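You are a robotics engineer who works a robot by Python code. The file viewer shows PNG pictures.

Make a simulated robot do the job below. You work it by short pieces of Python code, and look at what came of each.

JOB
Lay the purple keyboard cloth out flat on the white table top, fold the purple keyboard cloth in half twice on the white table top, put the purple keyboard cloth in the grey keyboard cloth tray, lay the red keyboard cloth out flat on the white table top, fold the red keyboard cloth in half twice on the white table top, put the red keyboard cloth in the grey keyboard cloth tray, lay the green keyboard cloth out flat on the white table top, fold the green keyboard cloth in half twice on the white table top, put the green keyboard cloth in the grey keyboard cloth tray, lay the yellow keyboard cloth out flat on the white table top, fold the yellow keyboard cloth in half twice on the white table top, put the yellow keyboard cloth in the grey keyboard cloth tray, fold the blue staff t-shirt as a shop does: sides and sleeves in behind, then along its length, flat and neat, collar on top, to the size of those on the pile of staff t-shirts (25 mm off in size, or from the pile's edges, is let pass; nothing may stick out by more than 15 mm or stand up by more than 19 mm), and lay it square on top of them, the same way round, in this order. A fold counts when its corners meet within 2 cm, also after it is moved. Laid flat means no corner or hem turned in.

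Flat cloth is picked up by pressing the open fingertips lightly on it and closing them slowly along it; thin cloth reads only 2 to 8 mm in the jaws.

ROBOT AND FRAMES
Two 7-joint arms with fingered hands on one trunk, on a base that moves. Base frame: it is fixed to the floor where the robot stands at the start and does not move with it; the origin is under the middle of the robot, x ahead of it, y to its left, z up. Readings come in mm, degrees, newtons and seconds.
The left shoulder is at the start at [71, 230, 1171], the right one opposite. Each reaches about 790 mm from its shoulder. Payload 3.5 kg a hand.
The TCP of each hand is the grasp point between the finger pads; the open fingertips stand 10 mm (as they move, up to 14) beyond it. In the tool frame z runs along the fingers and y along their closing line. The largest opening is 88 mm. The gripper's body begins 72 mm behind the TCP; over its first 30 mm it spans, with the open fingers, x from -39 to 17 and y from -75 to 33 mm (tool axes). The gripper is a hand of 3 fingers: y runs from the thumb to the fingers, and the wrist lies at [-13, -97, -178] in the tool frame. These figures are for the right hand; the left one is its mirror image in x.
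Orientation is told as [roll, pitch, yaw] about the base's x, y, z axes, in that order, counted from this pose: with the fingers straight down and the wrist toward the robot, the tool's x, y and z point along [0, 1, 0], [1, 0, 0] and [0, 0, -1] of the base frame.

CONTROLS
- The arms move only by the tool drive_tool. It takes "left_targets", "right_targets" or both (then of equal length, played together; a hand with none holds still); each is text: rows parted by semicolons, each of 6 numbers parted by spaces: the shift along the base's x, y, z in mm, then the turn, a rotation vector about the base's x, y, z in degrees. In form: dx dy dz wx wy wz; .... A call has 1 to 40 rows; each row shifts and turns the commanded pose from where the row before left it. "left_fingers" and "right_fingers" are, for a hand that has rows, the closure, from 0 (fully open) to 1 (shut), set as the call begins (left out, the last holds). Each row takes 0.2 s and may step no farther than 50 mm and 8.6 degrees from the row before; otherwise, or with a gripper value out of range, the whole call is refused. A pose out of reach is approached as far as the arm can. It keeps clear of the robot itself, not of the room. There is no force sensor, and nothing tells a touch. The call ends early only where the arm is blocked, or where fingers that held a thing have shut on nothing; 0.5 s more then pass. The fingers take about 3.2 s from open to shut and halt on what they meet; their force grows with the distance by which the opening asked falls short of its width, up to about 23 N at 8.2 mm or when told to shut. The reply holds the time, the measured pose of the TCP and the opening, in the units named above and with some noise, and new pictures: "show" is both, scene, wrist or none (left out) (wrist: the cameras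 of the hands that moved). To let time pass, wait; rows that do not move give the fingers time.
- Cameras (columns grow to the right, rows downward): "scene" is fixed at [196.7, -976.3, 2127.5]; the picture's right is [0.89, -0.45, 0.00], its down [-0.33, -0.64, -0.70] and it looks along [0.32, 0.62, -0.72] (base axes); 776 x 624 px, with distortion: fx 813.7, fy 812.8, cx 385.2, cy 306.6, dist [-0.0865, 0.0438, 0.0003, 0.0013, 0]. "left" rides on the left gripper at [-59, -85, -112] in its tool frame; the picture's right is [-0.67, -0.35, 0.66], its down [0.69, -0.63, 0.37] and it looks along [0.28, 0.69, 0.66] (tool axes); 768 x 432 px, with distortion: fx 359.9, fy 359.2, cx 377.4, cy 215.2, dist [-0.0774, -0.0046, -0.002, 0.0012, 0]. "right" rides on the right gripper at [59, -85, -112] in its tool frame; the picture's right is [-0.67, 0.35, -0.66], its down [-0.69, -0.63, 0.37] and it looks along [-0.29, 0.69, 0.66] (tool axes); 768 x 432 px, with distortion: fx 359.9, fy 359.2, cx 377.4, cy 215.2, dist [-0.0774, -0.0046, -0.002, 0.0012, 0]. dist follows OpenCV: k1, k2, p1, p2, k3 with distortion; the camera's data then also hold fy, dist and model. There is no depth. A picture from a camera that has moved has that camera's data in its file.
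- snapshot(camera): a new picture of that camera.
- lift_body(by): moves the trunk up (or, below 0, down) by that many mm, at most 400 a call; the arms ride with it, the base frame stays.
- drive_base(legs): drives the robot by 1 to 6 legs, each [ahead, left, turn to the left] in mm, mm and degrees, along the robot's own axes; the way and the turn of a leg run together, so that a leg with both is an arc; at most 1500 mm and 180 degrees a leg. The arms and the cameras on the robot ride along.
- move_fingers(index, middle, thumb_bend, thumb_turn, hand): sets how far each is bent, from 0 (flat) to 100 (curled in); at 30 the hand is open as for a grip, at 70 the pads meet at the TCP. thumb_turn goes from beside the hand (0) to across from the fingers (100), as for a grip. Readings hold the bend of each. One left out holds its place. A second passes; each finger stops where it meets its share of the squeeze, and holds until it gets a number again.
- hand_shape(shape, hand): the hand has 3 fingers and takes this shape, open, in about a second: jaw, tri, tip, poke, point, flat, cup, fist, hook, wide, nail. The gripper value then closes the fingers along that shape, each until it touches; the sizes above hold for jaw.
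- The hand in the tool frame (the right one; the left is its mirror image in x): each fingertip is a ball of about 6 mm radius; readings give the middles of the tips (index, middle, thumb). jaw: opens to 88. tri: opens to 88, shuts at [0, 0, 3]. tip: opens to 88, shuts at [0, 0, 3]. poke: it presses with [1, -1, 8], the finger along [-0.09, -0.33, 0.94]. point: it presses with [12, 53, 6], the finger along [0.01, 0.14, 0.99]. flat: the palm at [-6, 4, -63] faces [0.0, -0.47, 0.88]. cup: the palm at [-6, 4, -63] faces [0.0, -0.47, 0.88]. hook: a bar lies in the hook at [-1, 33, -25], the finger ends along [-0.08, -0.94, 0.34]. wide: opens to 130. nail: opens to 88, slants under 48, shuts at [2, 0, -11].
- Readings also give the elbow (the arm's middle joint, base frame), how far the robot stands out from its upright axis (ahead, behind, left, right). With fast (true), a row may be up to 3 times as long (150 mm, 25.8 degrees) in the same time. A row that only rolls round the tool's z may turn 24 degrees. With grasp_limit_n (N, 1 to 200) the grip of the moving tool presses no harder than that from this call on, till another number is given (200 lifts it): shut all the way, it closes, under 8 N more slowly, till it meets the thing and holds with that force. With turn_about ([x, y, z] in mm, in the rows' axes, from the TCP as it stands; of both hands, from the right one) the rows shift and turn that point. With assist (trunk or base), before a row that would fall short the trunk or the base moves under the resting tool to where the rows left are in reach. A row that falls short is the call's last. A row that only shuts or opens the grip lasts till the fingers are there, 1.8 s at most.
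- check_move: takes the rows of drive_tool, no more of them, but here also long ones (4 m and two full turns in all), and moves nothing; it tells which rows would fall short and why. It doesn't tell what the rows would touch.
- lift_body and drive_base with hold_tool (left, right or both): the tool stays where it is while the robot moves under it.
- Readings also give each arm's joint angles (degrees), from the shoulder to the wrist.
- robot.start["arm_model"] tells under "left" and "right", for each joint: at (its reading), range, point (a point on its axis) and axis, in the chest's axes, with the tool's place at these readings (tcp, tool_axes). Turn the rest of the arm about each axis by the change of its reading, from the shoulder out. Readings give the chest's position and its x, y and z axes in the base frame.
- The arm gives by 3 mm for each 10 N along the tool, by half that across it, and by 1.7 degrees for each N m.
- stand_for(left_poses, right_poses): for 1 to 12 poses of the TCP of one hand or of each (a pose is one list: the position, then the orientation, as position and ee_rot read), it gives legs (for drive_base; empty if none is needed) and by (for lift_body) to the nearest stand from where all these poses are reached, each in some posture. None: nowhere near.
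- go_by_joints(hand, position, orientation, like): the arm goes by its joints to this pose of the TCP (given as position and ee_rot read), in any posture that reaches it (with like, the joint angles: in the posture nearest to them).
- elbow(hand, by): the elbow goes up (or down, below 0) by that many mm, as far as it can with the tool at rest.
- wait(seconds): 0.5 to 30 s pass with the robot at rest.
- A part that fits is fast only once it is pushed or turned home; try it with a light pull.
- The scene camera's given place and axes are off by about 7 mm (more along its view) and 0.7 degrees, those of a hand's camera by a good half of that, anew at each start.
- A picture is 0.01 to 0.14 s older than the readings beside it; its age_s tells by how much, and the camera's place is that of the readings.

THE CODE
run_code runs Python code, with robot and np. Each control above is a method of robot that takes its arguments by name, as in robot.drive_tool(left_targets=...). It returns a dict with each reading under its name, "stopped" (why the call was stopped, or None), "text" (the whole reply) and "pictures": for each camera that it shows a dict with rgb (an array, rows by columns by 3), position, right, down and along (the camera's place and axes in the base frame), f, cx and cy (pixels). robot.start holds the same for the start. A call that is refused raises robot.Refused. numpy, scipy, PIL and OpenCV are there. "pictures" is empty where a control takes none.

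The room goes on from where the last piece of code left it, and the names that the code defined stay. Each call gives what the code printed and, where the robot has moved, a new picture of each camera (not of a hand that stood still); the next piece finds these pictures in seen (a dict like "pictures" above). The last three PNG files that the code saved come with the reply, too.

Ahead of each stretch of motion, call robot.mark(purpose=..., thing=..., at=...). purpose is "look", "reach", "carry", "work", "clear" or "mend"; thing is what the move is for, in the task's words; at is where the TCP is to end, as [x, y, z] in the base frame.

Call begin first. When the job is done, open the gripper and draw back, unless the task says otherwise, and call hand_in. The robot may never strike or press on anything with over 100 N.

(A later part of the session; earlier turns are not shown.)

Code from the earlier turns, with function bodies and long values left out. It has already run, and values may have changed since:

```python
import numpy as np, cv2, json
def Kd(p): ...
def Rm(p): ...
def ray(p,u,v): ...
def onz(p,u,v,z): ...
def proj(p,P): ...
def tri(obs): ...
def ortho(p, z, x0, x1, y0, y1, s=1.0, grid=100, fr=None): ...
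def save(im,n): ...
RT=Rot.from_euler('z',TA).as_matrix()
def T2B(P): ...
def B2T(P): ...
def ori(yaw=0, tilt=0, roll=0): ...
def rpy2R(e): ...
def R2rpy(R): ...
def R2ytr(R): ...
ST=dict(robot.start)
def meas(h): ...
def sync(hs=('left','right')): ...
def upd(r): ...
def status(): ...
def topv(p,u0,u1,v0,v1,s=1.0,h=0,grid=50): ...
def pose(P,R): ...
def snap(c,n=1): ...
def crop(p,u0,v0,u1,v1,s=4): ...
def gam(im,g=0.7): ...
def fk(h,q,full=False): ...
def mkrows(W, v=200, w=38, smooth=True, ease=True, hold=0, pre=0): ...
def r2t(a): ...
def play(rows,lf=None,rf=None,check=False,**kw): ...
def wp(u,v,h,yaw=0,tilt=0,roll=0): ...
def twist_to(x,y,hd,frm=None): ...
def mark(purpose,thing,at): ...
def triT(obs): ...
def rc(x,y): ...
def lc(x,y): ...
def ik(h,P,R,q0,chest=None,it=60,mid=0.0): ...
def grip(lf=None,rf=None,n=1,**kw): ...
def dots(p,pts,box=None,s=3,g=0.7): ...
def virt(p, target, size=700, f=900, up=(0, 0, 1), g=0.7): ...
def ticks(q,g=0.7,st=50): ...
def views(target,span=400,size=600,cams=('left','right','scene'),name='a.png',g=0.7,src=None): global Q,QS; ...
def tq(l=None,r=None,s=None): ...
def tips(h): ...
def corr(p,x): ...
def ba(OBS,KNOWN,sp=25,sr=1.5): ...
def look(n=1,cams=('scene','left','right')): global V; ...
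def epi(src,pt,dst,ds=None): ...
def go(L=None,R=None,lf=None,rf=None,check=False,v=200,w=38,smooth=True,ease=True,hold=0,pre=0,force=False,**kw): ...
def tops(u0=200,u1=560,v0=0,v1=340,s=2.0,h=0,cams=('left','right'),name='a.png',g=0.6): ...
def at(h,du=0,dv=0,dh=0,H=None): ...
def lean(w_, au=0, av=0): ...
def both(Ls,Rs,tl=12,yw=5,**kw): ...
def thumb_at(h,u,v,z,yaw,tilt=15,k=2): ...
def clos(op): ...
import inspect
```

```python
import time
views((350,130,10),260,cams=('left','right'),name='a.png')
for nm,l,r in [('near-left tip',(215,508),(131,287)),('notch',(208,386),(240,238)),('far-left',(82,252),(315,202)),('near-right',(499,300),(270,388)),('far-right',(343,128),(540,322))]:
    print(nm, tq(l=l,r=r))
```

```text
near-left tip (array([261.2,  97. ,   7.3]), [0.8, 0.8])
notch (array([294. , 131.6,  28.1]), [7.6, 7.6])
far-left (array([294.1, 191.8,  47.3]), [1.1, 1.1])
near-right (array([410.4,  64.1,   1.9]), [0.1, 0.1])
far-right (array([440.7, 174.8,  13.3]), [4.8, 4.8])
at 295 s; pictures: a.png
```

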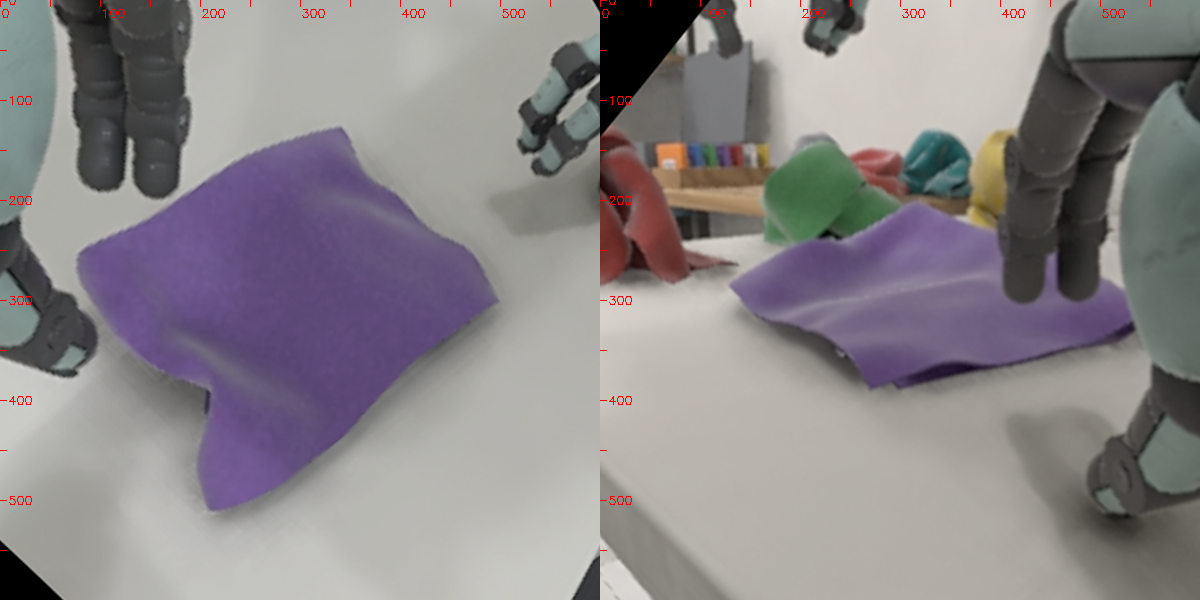

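```python
mark('mend','purple keyboard cloth',(297,142,18))
Lw=[wp(290,138,85,-85),wp(297,142,50,-90)]
Rw=[wp(485,45,55,48,27),wp(470,20,70,40,22)]
go(L=Lw,R=Rw,lf=clos(50),v=120)
look(2)
views((330,135,25),260,cams=('left','right'),name='a.png')
status()
```

```text
left T [297.6 142.8  49.8] ytr [-90.3  -0.3  -0.4] open 49.1 err [ 0.6  0.8 -0.2] elbow [ 12.4 -49.5 296. ] q [ 37.  46. -54.  94. 102. -65. -37.]
right T [471.1  19.2  69.8] ytr [40.3 22.2 -0.3] open 48.3 err [ 1.1 -0.8 -0.2] elbow [ 701.4 -355.1  195. ] q [-26.   9. -31. 126.  28. -47. -13.]
t 296.4 base [ 433.5 -249. ] 0.7 chest [ 433.7 -264.8  467.9] bow 2.8 [-323.0, 132.0] stopped None
at 296 s; pictures: scene, right, left, a.png
```

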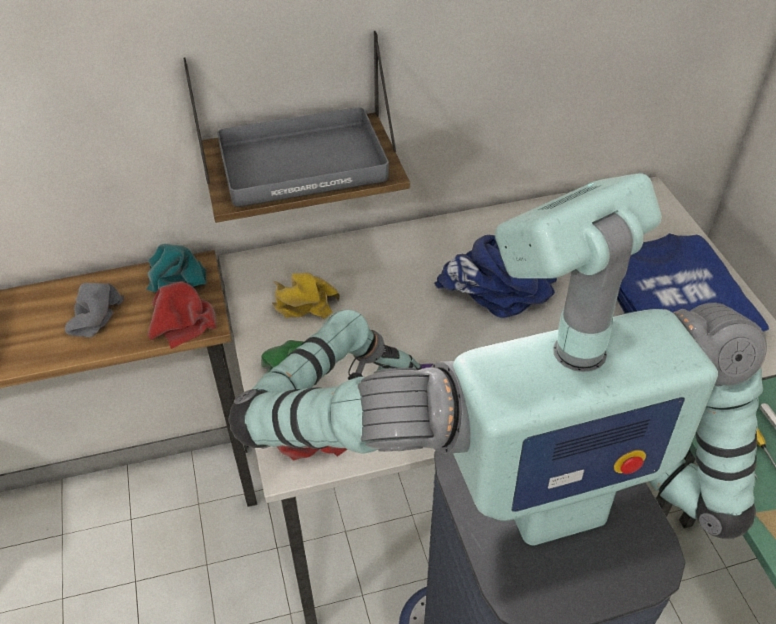

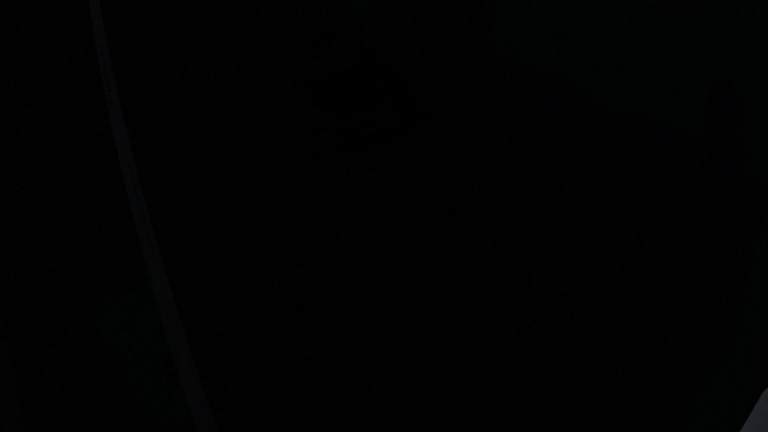

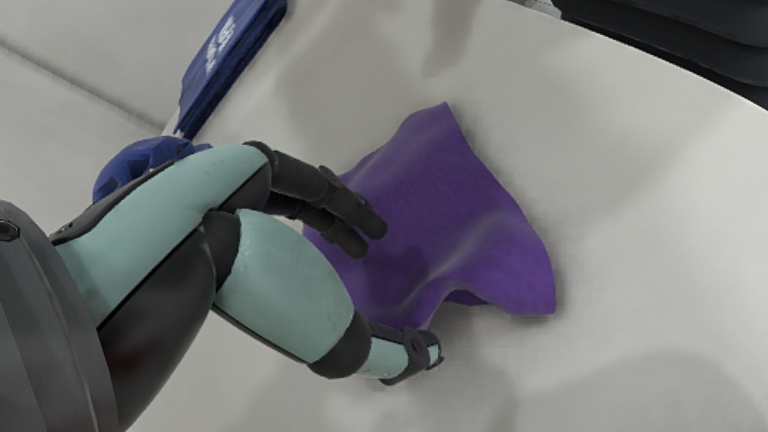

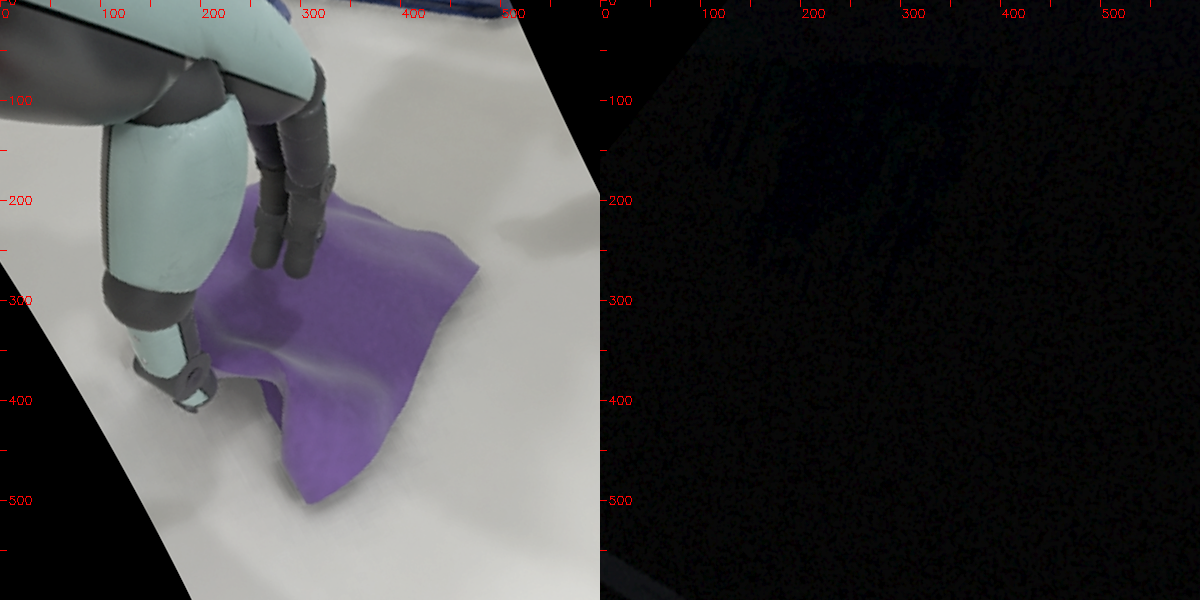

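```python
print(B2T(np.array(V['right']['position'])))
print({k:v for k,v in robot.start.items() if k not in('pictures','arm_model','text')}.keys())
print(robot.start['text'][:1500])
```

```text
[ 505.  -112.7  144. ]
dict_keys(['stopped', 'time', 'left_position', 'left_ee_rot', 'left_opening', 'left_shape', 'left_bend', 'left_fingertips', 'left_joint angles', 'left_elbow', 'right_position', 'right_ee_rot', 'right_opening', 'right_shape', 'right_bend', 'right_fingertips', 'right_joint angles', 'right_elbow', 'trunk travel left (down, up)', 'robot x, y, heading', 'stands out', 'chest position', 'chest axes'])
time: 0.0
left_position: [376.5, 278.1, 1357.8]
left_ee_rot: [-0.1, 0.0, 0.0]
left_opening: 87.7
left_shape: jaw
left_bend: [30.0, 30.0, 30.0, 97.0]
left_fingertips: [[-4.7, 49.3, 1.8], [8.8, 49.8, 2.7], [-0.2, -49.7, 1.1]]
left_joint angles: [133.6, 87.3, -60.7, 99.4, 159.9, -141.8, 101.9]
left_elbow: [177.0, 464.0, 1332.0]
right_position: [339.4, -54.1, 1368.3]
right_ee_rot: [0.1, -0.1, -0.1]
right_opening: 87.6
right_shape: jaw
right_bend: [30.0, 30.0, 30.0, 97.0]
right_fingertips: [[5.4, 49.0, 2.7], [-8.3, 49.7, 2.5], [0.4, -50.1, 0.4]]
right_joint angles: [164.9, 58.2, -91.5, 94.8, 158.7, -116.4, 109.2]
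right_elbow: [167.0, -326.0, 1445.0]
trunk travel left (down, up): [-223.0, 232.0]
robot x, y, heading: [2.2, -1.0, -0.0]
stands out: [440.0, 230.0, 530.0, 390.0]
chest position: [15.3, 0.9, 1145.9]
chest axes: [[0.9895, -0.0001, -0.1442], [0.0, 1.0, -0.0008], [0.1442, 0.0008, 0.9895]]
at 296 s; pictures: none, as the robot has not moved
```

```python
mark('mend','purple keyboard cloth',(297,142,18))
go(L=[wp(296,143,18,-90)],R=[wp(505,85,70,50,15)],v=90)
grip(lf=1)
look(2)
views((320,135,25),260,cams=('left','right'),name='a.png')
status()
```

```text
left T [296.3 143.9  19.2] ytr [-90.3  -0.3  -0.3] open 0.0 err [0.3 0.9 1.2] elbow [ 23.4 -53.3 282. ] q [ 35.  43. -55.  88. 101. -63. -42.]
right T [505.8  83.9  70.7] ytr [50.  15.1  0. ] open 48.3 err [ 0.8 -1.1  0.7] elbow [ 772.2 -239.1  182. ] q [ -5.  21. -27. 120.  49. -62.  -4.]
t 300.9 base [ 433.5 -249. ] 0.7 chest [ 433.6 -264.7  468.2] bow 2.8 [-323.0, 132.0] stopped None
at 301 s; pictures: scene, right, left, a.png
```

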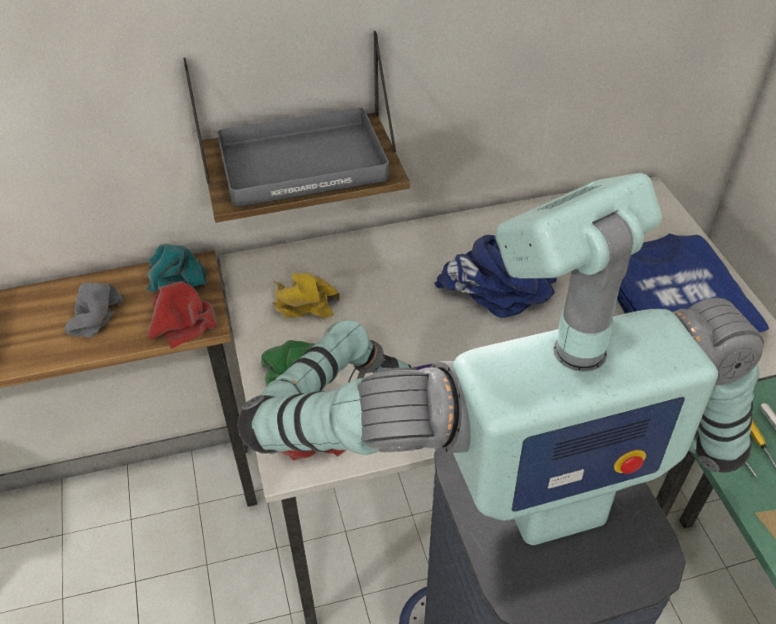

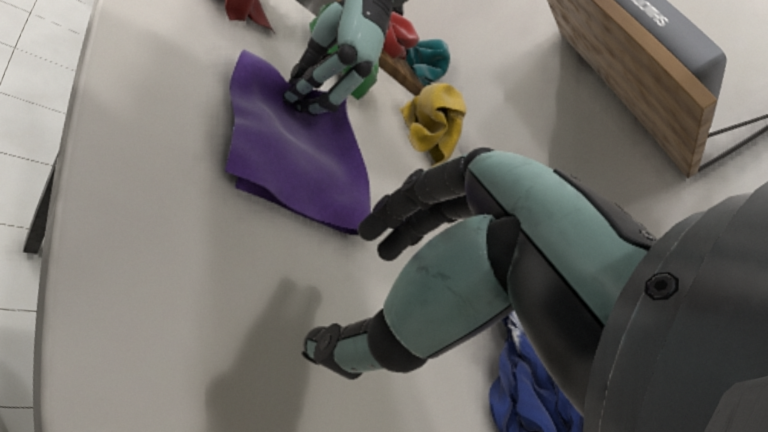

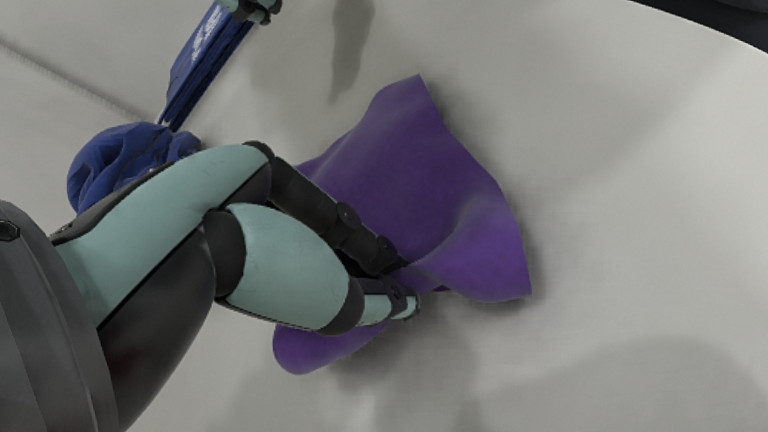

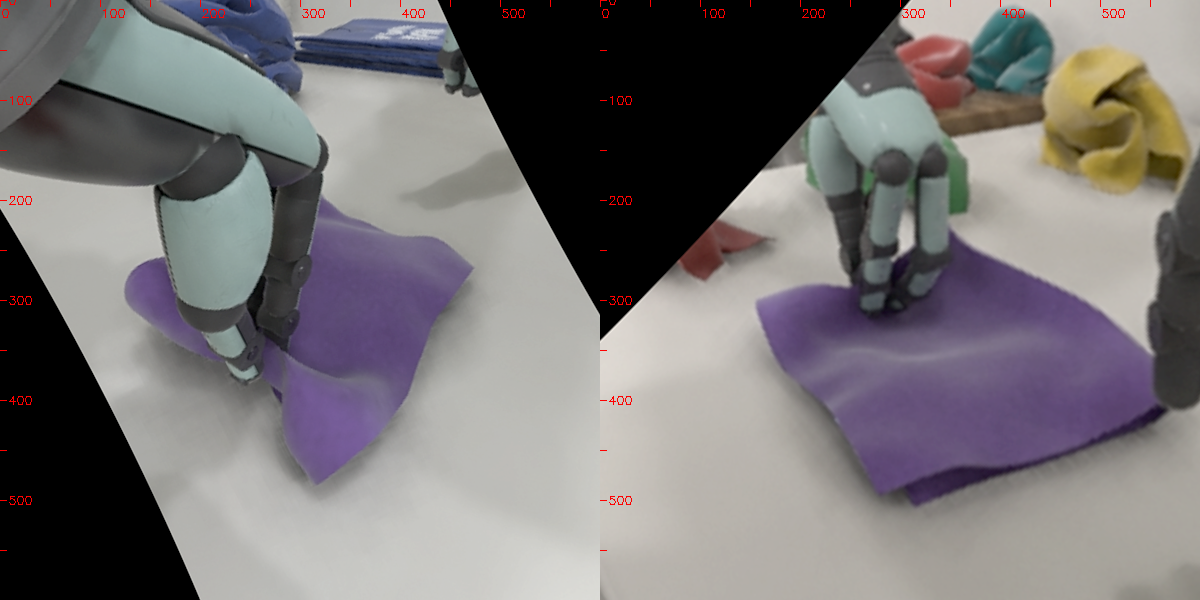

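```python
mark('mend','purple keyboard cloth',(375,175,190))
go(L=[wp(330,155,100,-83),wp(375,175,190,-70)],R=[wp(520,90,75,50,17),wp(535,100,85,48,20)],v=130,hold=2)
look(3)
views((375,165,110),300,cams=('left','right','scene'),name='a.png')
status()
```

```text
left T [375.6 175.8 190.7] ytr [-70.4   0.1  -0.2] open 0.0 err [0.6 0.8 0.7] elbow [ 31.5  10.7 353. ] q [ 53.  45. -55. 108.  90. -69.  13.]
right T [535.8  98.5  85.7] ytr [48.2 20.3  0.1] open 48.3 err [ 0.8 -1.5  0.7] elbow [ 799.7 -243.6  193. ] q [ -6.  27. -23. 121.  55. -54.  -8.]
t 303.3 base [ 433.5 -249. ] 0.7 chest [ 433.8 -264.4  468.2] bow 2.8 [-323.0, 132.0] stopped None
at 305 s; pictures: scene, right, left, a.png
```

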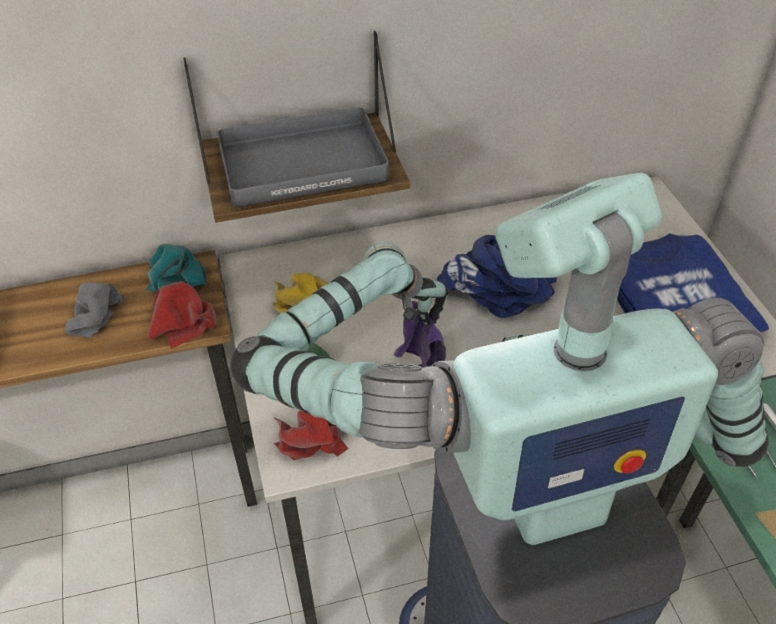

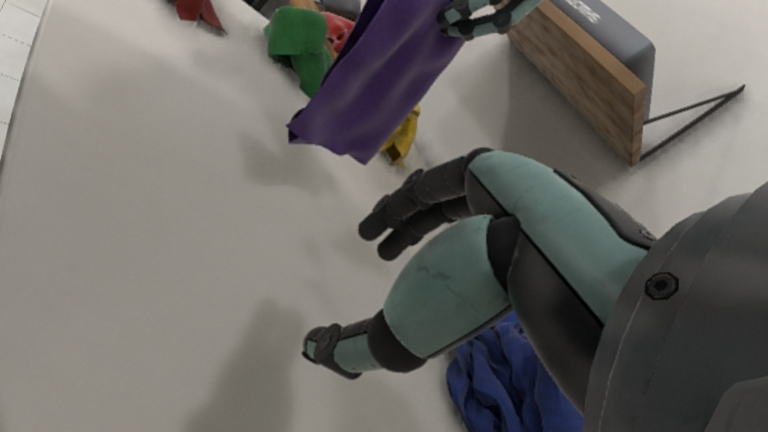

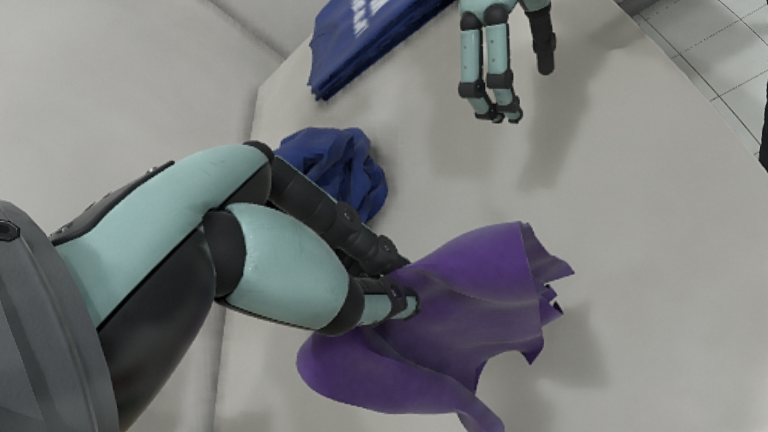

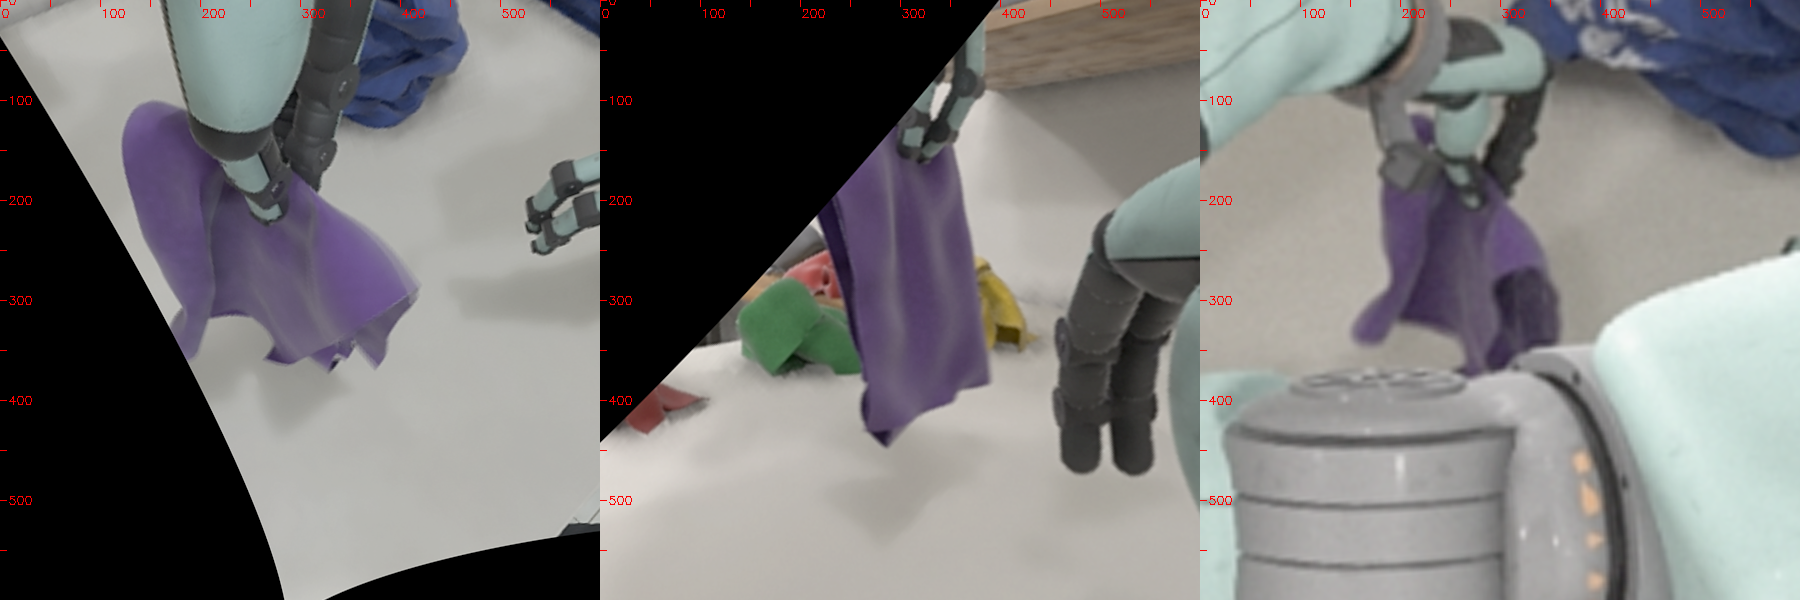

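```python
look(6)
views((365,135,60),150,size=800,cams=('left','right'),name='a.png',g=0.55)
```

```text
at 305 s; pictures: a.png
```

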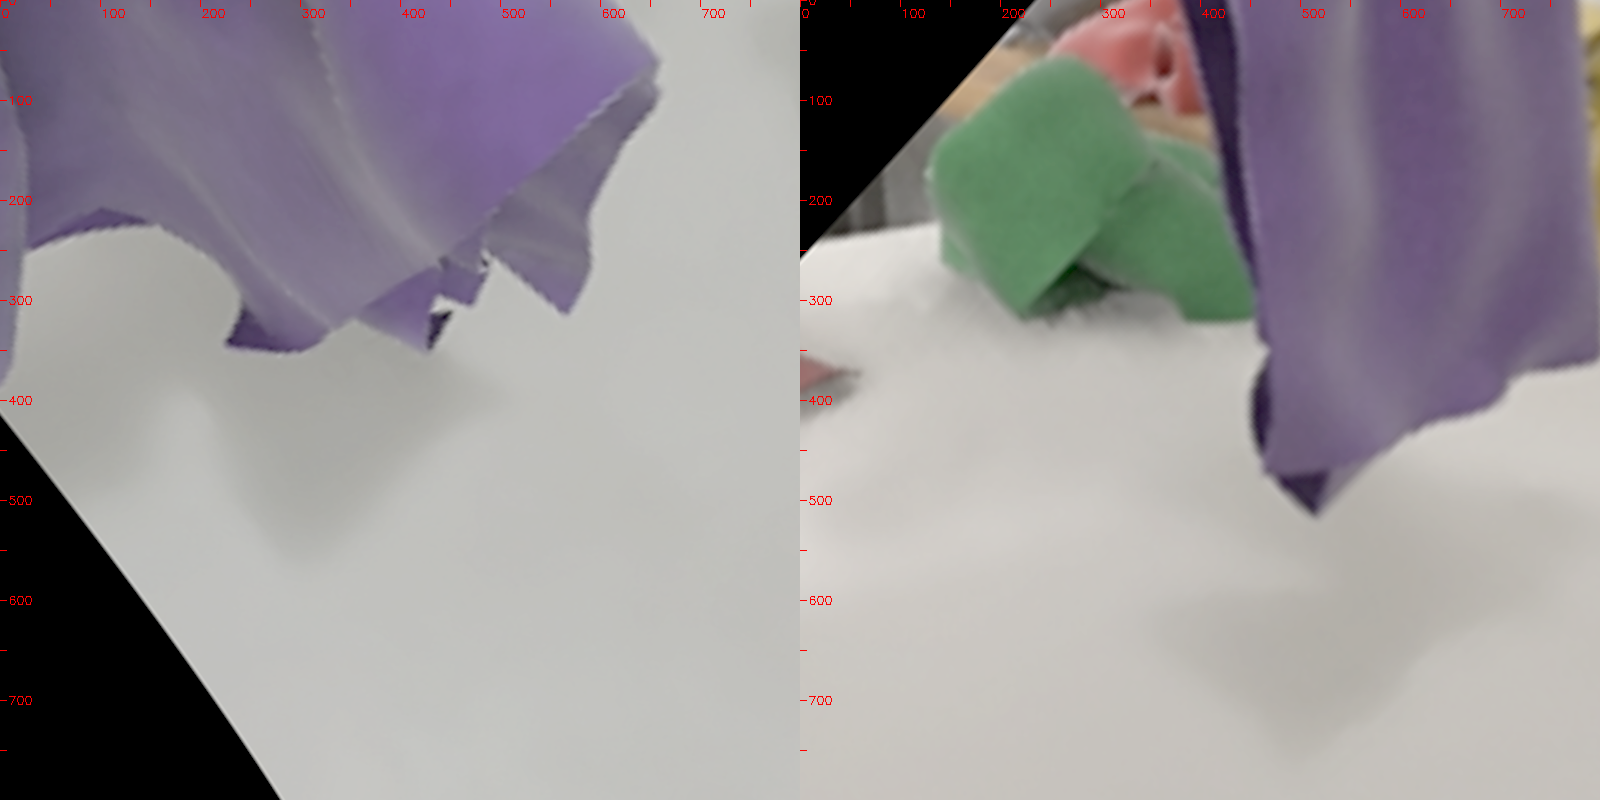

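```python
for nm,l in [('A',(226,346)),('B',(430,350)),('C',(475,305)),('D',(568,315))]:
    for r in [(465,472),(515,515)]:
        print(nm,r,tq(l=l,r=r))
print(tq(l=(660,65),r=(370,-100)))
views((365,190,60),220,size=800,cams=('left','right','scene'),name='a.png',g=0.55)
```

```text
A (465, 472) (array([351.6, 169. ,  34.2]), [6.3, 6.3])
A (515, 515) (array([355.1, 176.1,  22.2]), [2.9, 2.9])
B (465, 472) (array([379. , 139.6,  49. ]), [0.1, 0.1])
B (515, 515) (array([383.3, 144.3,  39.6]), [3.3, 3.3])
C (465, 472) (array([388.7, 135.5,  54.5]), [2.9, 2.9])
C (515, 515) (array([393.1, 139.9,  45.6]), [0.1, 0.1])
D (465, 472) (array([399.2, 122.9,  60.3]), [0.6, 0.6])
D (515, 515) (array([403.8, 126.5,  52.2]), [3.5, 3.5])
(array([393.8, 116.2, 154.3]), [6.8, 6.8])
at 305 s; pictures: none, as the robot has not moved
```

```python
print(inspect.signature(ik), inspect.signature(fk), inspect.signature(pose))
am=robot.start['arm_model']['left']
print(am.keys() if isinstance(am,dict) else type(am))
print(am)
print(wp(200,500,400,0,30))
print(meas.keys())
```

```text
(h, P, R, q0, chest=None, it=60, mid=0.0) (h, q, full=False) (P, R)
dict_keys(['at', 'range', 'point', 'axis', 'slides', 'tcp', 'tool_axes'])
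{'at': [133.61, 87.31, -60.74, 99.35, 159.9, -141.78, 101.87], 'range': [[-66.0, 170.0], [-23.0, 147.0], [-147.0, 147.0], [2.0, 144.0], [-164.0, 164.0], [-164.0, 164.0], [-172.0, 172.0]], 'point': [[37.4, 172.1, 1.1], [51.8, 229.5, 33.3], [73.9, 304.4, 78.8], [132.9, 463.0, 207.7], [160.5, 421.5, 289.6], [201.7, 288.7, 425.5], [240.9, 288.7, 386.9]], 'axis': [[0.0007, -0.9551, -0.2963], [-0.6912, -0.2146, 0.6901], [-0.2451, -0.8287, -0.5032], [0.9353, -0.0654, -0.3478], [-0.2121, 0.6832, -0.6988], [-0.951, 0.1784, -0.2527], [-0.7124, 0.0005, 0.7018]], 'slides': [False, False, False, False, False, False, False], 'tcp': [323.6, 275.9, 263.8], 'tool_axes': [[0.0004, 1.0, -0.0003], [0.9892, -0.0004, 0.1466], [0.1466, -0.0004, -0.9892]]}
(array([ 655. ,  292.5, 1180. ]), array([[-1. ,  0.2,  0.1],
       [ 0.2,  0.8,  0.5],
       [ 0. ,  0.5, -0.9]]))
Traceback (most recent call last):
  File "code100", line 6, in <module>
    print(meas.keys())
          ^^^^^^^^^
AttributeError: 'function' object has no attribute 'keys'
at 305 s; pictures: none, as the robot has not moved
```

```python
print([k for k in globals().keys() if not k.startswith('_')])
print(meas('left'))
r=robot.check_move(left_targets='0 0 1 0 0 0')
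print(r['text'])
```

```text
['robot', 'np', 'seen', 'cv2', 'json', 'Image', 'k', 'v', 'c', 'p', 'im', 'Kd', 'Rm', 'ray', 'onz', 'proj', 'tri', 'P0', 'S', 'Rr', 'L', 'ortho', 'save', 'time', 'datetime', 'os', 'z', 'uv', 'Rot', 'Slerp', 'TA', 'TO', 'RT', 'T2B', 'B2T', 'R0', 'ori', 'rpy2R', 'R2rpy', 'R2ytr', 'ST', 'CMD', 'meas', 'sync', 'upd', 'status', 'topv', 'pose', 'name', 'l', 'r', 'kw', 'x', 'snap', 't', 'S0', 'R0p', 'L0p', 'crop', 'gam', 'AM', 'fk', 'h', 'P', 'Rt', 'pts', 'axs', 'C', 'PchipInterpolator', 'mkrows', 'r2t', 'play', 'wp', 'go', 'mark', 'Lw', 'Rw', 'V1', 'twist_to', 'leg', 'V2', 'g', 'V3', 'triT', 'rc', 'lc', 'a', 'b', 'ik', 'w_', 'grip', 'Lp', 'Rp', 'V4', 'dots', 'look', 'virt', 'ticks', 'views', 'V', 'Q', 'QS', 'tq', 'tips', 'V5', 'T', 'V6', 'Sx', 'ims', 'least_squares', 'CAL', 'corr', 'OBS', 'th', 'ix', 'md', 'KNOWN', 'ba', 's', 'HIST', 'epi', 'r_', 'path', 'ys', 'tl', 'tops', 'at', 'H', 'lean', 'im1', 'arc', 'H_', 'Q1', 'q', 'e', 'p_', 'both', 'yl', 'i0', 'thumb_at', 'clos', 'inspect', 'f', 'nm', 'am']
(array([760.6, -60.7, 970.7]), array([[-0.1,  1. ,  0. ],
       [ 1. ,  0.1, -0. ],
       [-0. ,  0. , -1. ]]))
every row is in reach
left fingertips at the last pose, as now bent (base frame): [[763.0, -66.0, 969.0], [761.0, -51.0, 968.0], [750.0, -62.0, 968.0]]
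at 305 s; pictures: scene
```

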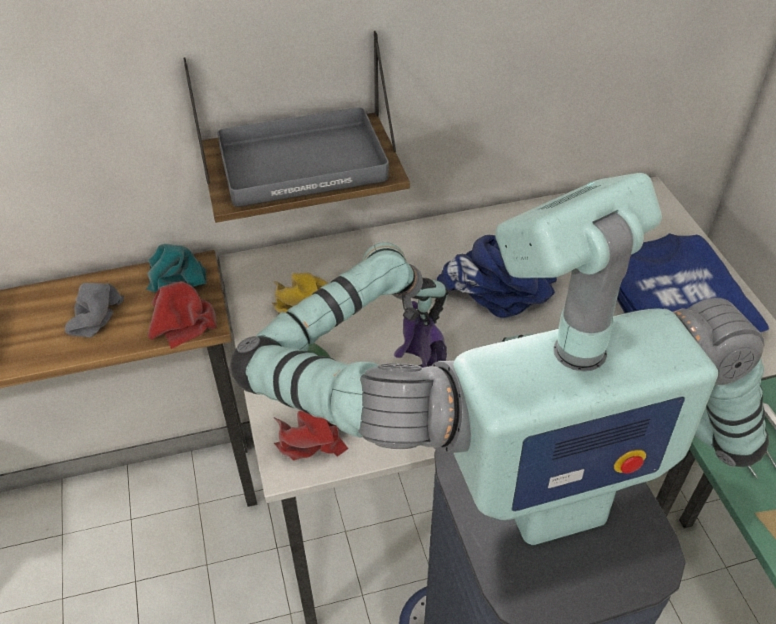

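```python
print(ST.keys())
q0=np.array(ST['left_joint angles'])
print(ik('left',*wp(200,400,400,0,30),q0))
def reach(hand,w_,q0=None,chest=None):
    if q0 is None: q0=np.array(ST[hand+'_joint angles'])
    return ik(hand,w_[0],w_[1],q0,chest=chest)
print(ST['chest position'],ST['chest axes'])
print(robot.stand_for(left_poses=[pose(*wp(200,600,500,0,30)),pose(*wp(200,460,370,0,30))])['text'] if True else 0)
```

```text
dict_keys(['stopped', 'text', 'time', 'left_position', 'left_ee_rot', 'left_opening', 'left_shape', 'left_bend', 'left_fingertips', 'left_joint angles', 'left_elbow', 'right_position', 'right_ee_rot', 'right_opening', 'right_shape', 'right_bend', 'right_fingertips', 'right_joint angles', 'right_elbow', 'trunk travel left (down, up)', 'robot x, y, heading', 'stands out', 'chest position', 'chest axes', 'pictures', 'arm_model', "left joints allow a turn about the tool's z of", "right joints allow a turn about the tool's z of", 'left hand out of reach, approached as far as the arm can'])
(array([ 59.9,  50.7, -34.8,  94.7,  48.4, -74.5,  68.7]), np.float64(0.15919394540571474))
[727.6, -503.5, 1248.2] [[0.1928, 0.98, -0.0488], [-0.9812, 0.193, 0.0], [0.0094, 0.0479, 0.9988]]
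legs: None
by: None
at 305 s; pictures: scene
```

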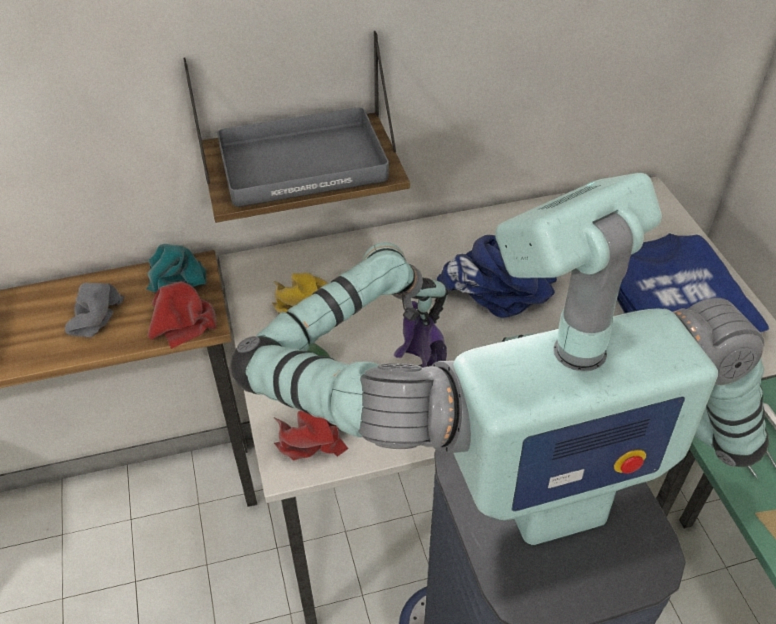

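```python
def maxv(u,h,yaw,tilt,roll=0,hand='left',q0=np.array([60,50,-35,95,48,-74,69.])):
    q=q0.copy(); best=None
    for v_ in range(380,700,10):
        q2,e=ik(hand,*wp(u,v_,h,yaw,tilt,roll),q)
        if e>2: break
        q=q2; best=v_
    return best,np.round(q)
for tilt in (0,15,30,45,60,75):
    print(tilt,[maxv(205,h_,0,tilt)[0] for h_ in (370,450,520)], maxv(205,450,0,tilt)[1])
for yaw,tilt,roll in [(-45,30,0),(-45,60,0),(-90,0,30),(-90,0,60),(-90,0,90),(-90,30,45),(45,30,0)]:
    print(yaw,tilt,roll,[maxv(205,h_,yaw,tilt,roll)[0] for h_ in (370,450,520)], np.round(RT.T@wp(0,0,0,yaw,tilt,roll)[1][:,2],2))
```

```text
0 [470, 460, 440] [ 98.  28. -40.  20.  80. -86.  33.]
15 [520, 510, 490] [ 96.  26. -37.  17.  67. -63.  25.]
30 [550, 550, 540] [ 93.  24. -38.  15.  58. -40.  20.]
45 [570, 570, 570] [ 86.  28. -48.  26.  36. -22.  43.]
60 [570, 580, 580] [ 80.  21. -20.  22. -56.  -7.  97.]
75 [550, 570, 570] [ 78.  22. -42.  21. -95. -30. 167.]
-45 30 0 [480, 470, 460] [ 0.3  0.3 -0.9]
-45 60 0 [480, 490, 490] [ 0.6  0.6 -0.5]
-90 0 30 [450, 440, 420] [-0.   0.5 -0.9]
-90 0 60 [520, 520, 500] [-0.   0.9 -0.5]
-90 0 90 [540, 550, 550] [-0.  1. -0.]
-90 30 45 [480, 480, 470] [ 0.3  0.7 -0.6]
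45 30 0 [500, 490, 480] [-0.3  0.3 -0.9]
at 305 s; pictures: none, as the robot has not moved
```

```python
print(pose(*wp(200,600,500,0,30)))
for v_ in (520,540,560,580,600,620):
  for tl_ in (30,45):
    r=robot.stand_for(left_poses=[pose(*wp(200,v_,480,0,tl_))])
    print(v_,tl_,r['text'].replace('\n',' '))
print(ST['stands out'])
```

```text
[1098.0362391471872, 88.03942807162281, 2060.0, 1.2722218725854067e-14, -29.999999999999993, 78.2]
520 30 legs: None by: None
520 45 legs: None by: None
540 30 legs: None by: None
540 45 legs: None by: None
560 30 legs: None by: None
560 45 legs: None by: None
580 30 legs: None by: None
580 45 legs: None by: None
600 30 legs: None by: None
600 45 legs: None by: None
620 30 legs: None by: None
620 45 legs: None by: None
[460.0, 260.0, 470.0, 440.0]
at 305 s; pictures: scene
```

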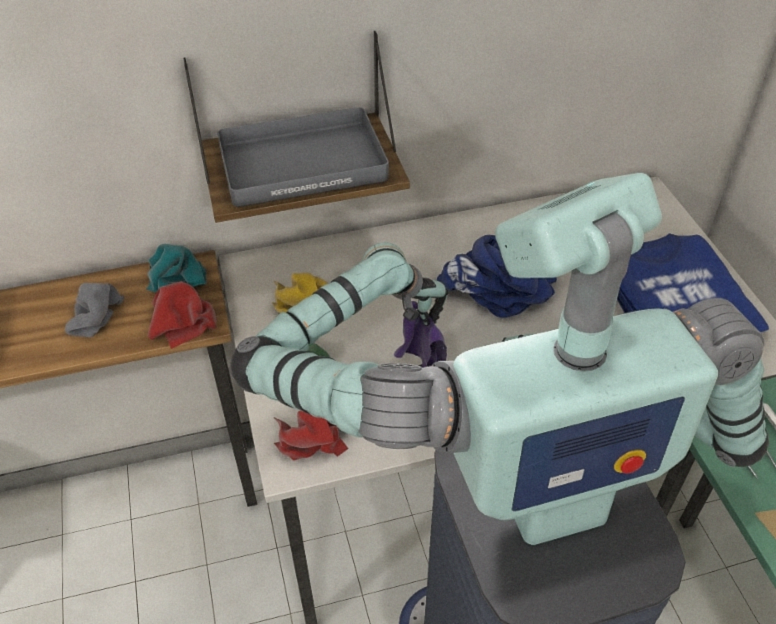

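```python
def ps(w_): return [float(x) for x in pose(B2T(w_[0]),w_[1])]
print(ps(wp(200,600,500,0,30)))
for v_ in (540,580,600,620,660):
  for tl_ in (30,45):
    r=robot.stand_for(left_poses=[ps(wp(200,v_,480,0,tl_))])
    print(v_,tl_,r['text'].replace('\n',' '))
```

```text
[675.4711088574113, 390.421222888653, 1280.0, 1.2722218725854067e-14, -29.999999999999993, 78.2]
540 30 legs: [[0.0, 0.0, -30.0]] by: 0.0
540 45 legs: [[0.0, 0.0, -30.0]] by: 0.0
580 30 legs: [[150.0, 0.0, 0.0], [0.0, 0.0, -15.0]] by: -200.0
580 45 legs: [[150.0, 0.0, 0.0]] by: -200.0
600 30 legs: [[0.0, 75.0, 0.0], [0.0, 0.0, -60.0]] by: 0.0
600 45 legs: [[150.0, 0.0, 0.0], [0.0, 0.0, -15.0]] by: -200.0
620 30 legs: [[0.0, 75.0, 0.0], [0.0, 0.0, -60.0]] by: 100.0
620 45 legs: [[150.0, 0.0, 0.0], [0.0, 0.0, -15.0]] by: -200.0
660 30 legs: [[150.0, 0.0, 0.0], [0.0, 0.0, -15.0]] by: -200.0
660 45 legs: [[150.0, 0.0, 0.0], [0.0, 0.0, -15.0]] by: -200.0
at 305 s; pictures: scene
```

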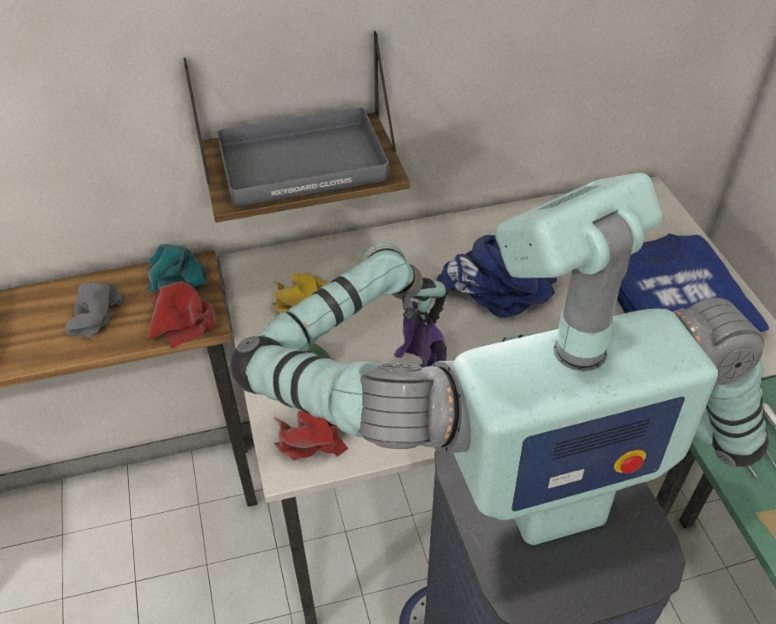

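```python
d=np.array([np.sin(np.radians(52)),np.cos(np.radians(52))])
E=np.array([425,190.])
def pw(s,h,tilt=0,yaw=-52): 
    p=E-s*d; return wp(p[0],p[1],h,yaw,tilt)
mark('work','purple keyboard cloth',(425,190,24))
Lw=[wp(325,125,178,-58),pw(190,165),pw(180,143),pw(150,128),pw(115,108,-4)]
Rw=[wp(545,98,85,50,20),wp(555,96,85,52,20),wp(560,95,85,53,20),wp(565,95,85,54,20),wp(570,95,85,55,20)]
go(L=Lw,R=Rw,v=110)
look(3)
views((320,105,45),280,cams=('left','right'),name='a.png',size=700)
status()
```

```text
left T [334.4 120.4 109. ] ytr [-52.4  -4.    0. ] open 0.0 err [0.1 1.2 1. ] elbow [  3.8 -52.3 303. ] q [ 37.  48. -56. 119.  64. -71.  37.]
right T [571.   94.4  85.4] ytr [55.1 20.2 -0.1] open 48.3 err [ 1.  -0.6  0.4] elbow [ 849.2 -231.2  221. ] q [ -5.  38. -22. 119.  71. -50. -19.]
t 308.7 base [ 433.5 -249. ] 0.7 chest [ 433.9 -264.7  467.7] bow 2.8 [-323.0, 132.0] stopped None
at 309 s; pictures: scene, right, left, a.png
```

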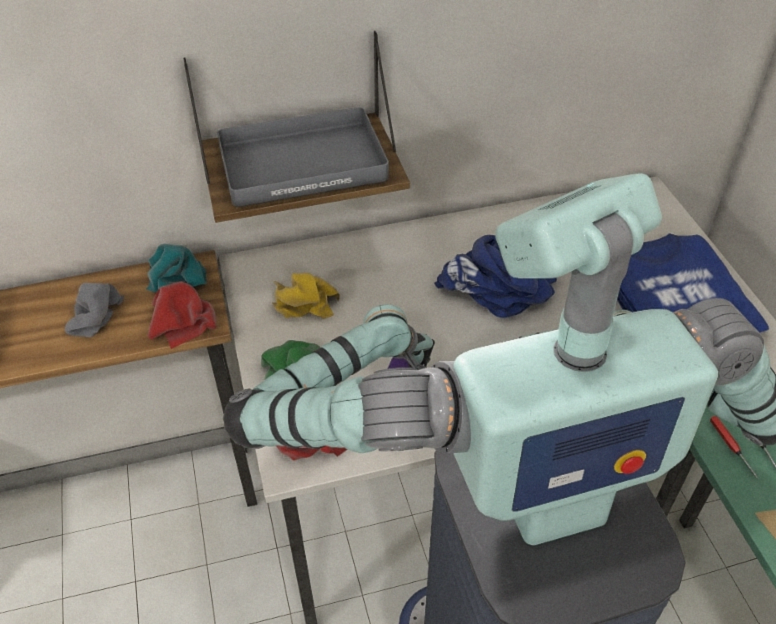

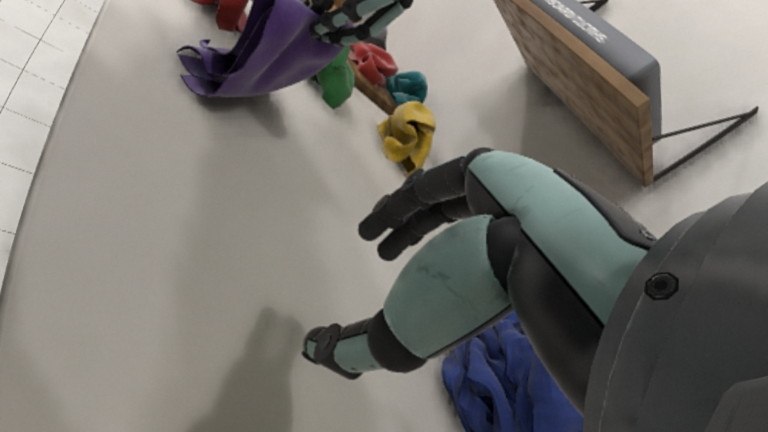

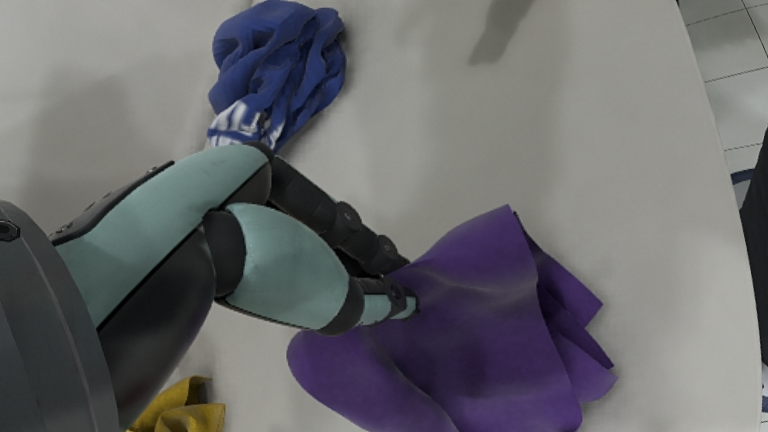

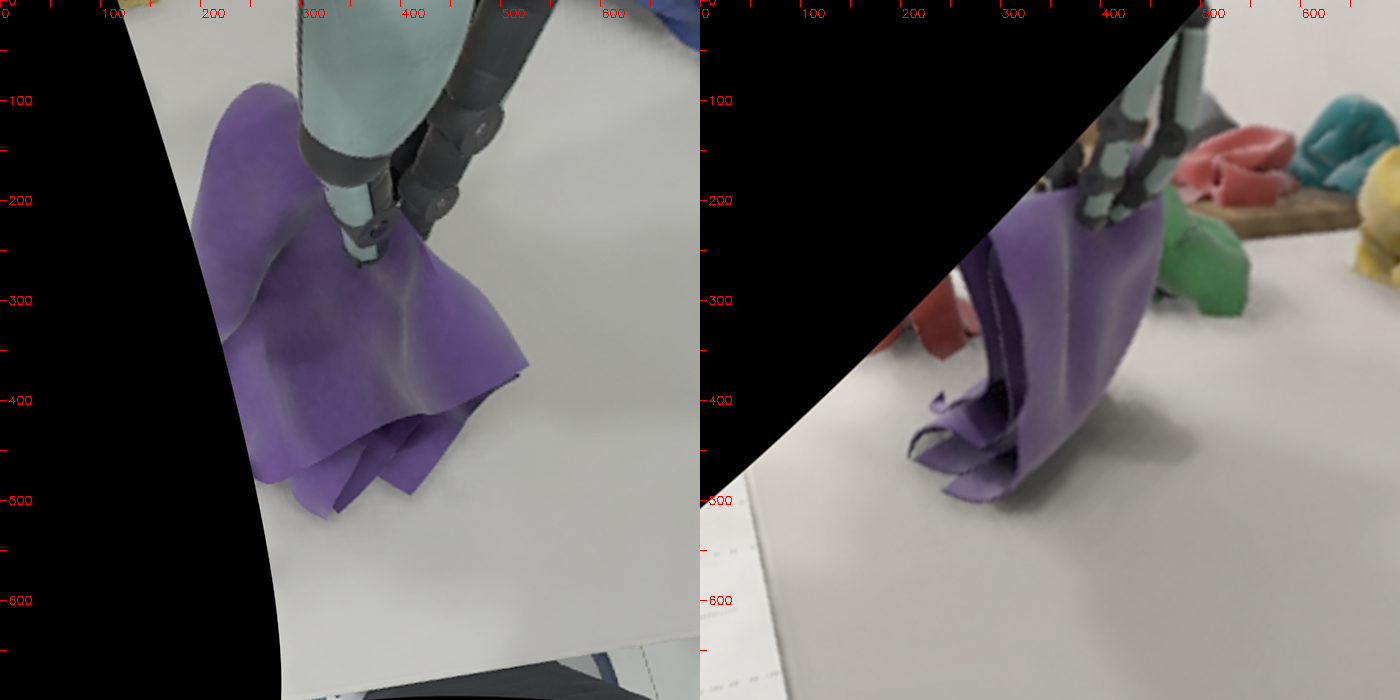

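```python
Lw=[pw(70,72,-12),pw(30,40,-20),pw(0,25,-25)]
go(L=Lw,v=100)
look(3)
views((345,115,15),280,cams=('left','right'),name='a.png',size=700)
status()
```

```text
left T [426.  191.3  25.5] ytr [-52.2 -25.3  -0.2] open 0.0 err [1.  1.3 0.5] elbow [179.4  31.3 295. ] q [ 55.  15. -66.  68.  76. -81.  31.]
right T [571.6  94.3  85.3] ytr [55.1 20.2 -0.1] open 48.3 err [ 1.6 -0.7  0.3] elbow [ 849.2 -231.2  221. ] q [ -5.  38. -22. 120.  71. -50. -19.]
t 311.1 base [ 433.5 -249. ] 0.7 chest [ 435.  -264.1  467.7] bow 2.8 [-323.0, 132.0] stopped None
at 311 s; pictures: scene, left, a.png
```

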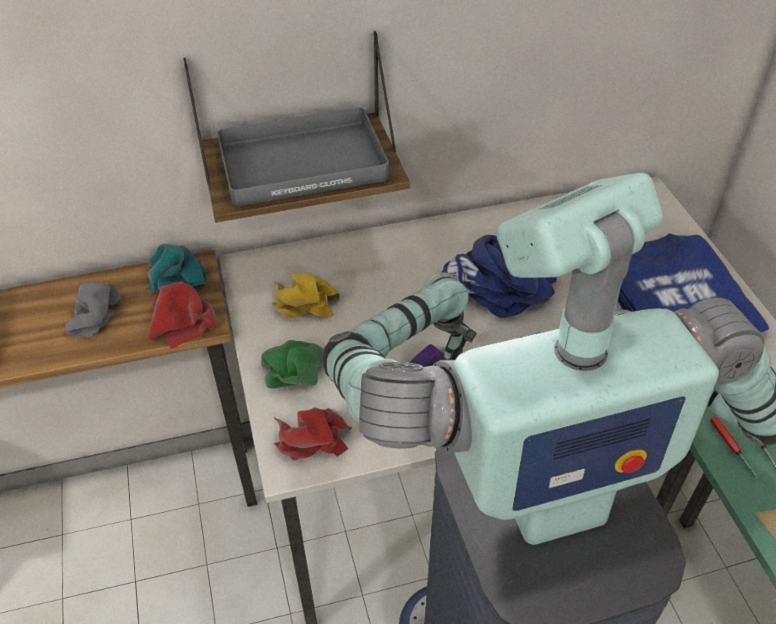

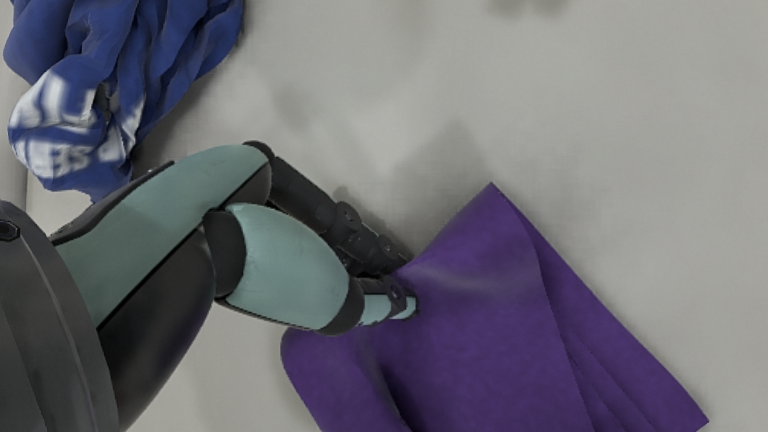

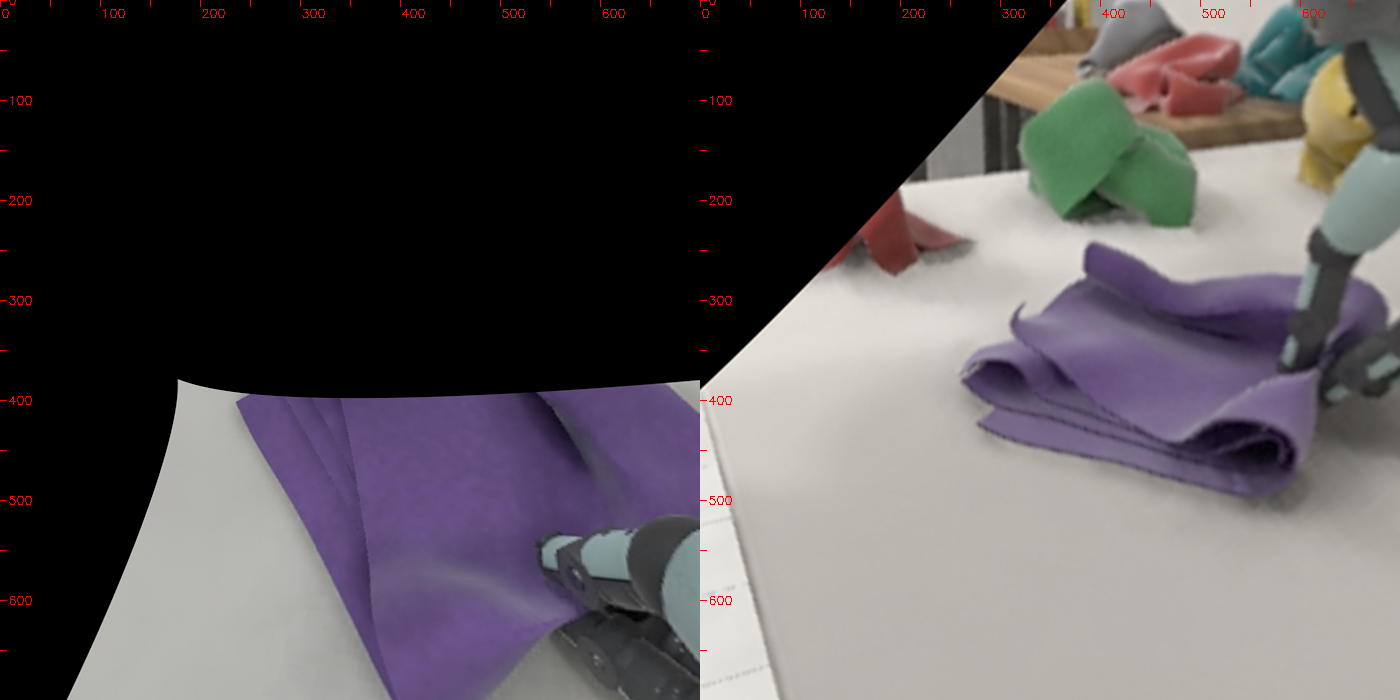

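```python
look(6)
views((330,100,12),170,cams=('right',),name='a.png',size=1000,g=0.55)
tops(240,480,0,240,s=4,h=5,cams=('left','right'),name='b.png')
```

```text
at 311 s; pictures: a.png, b.png
```

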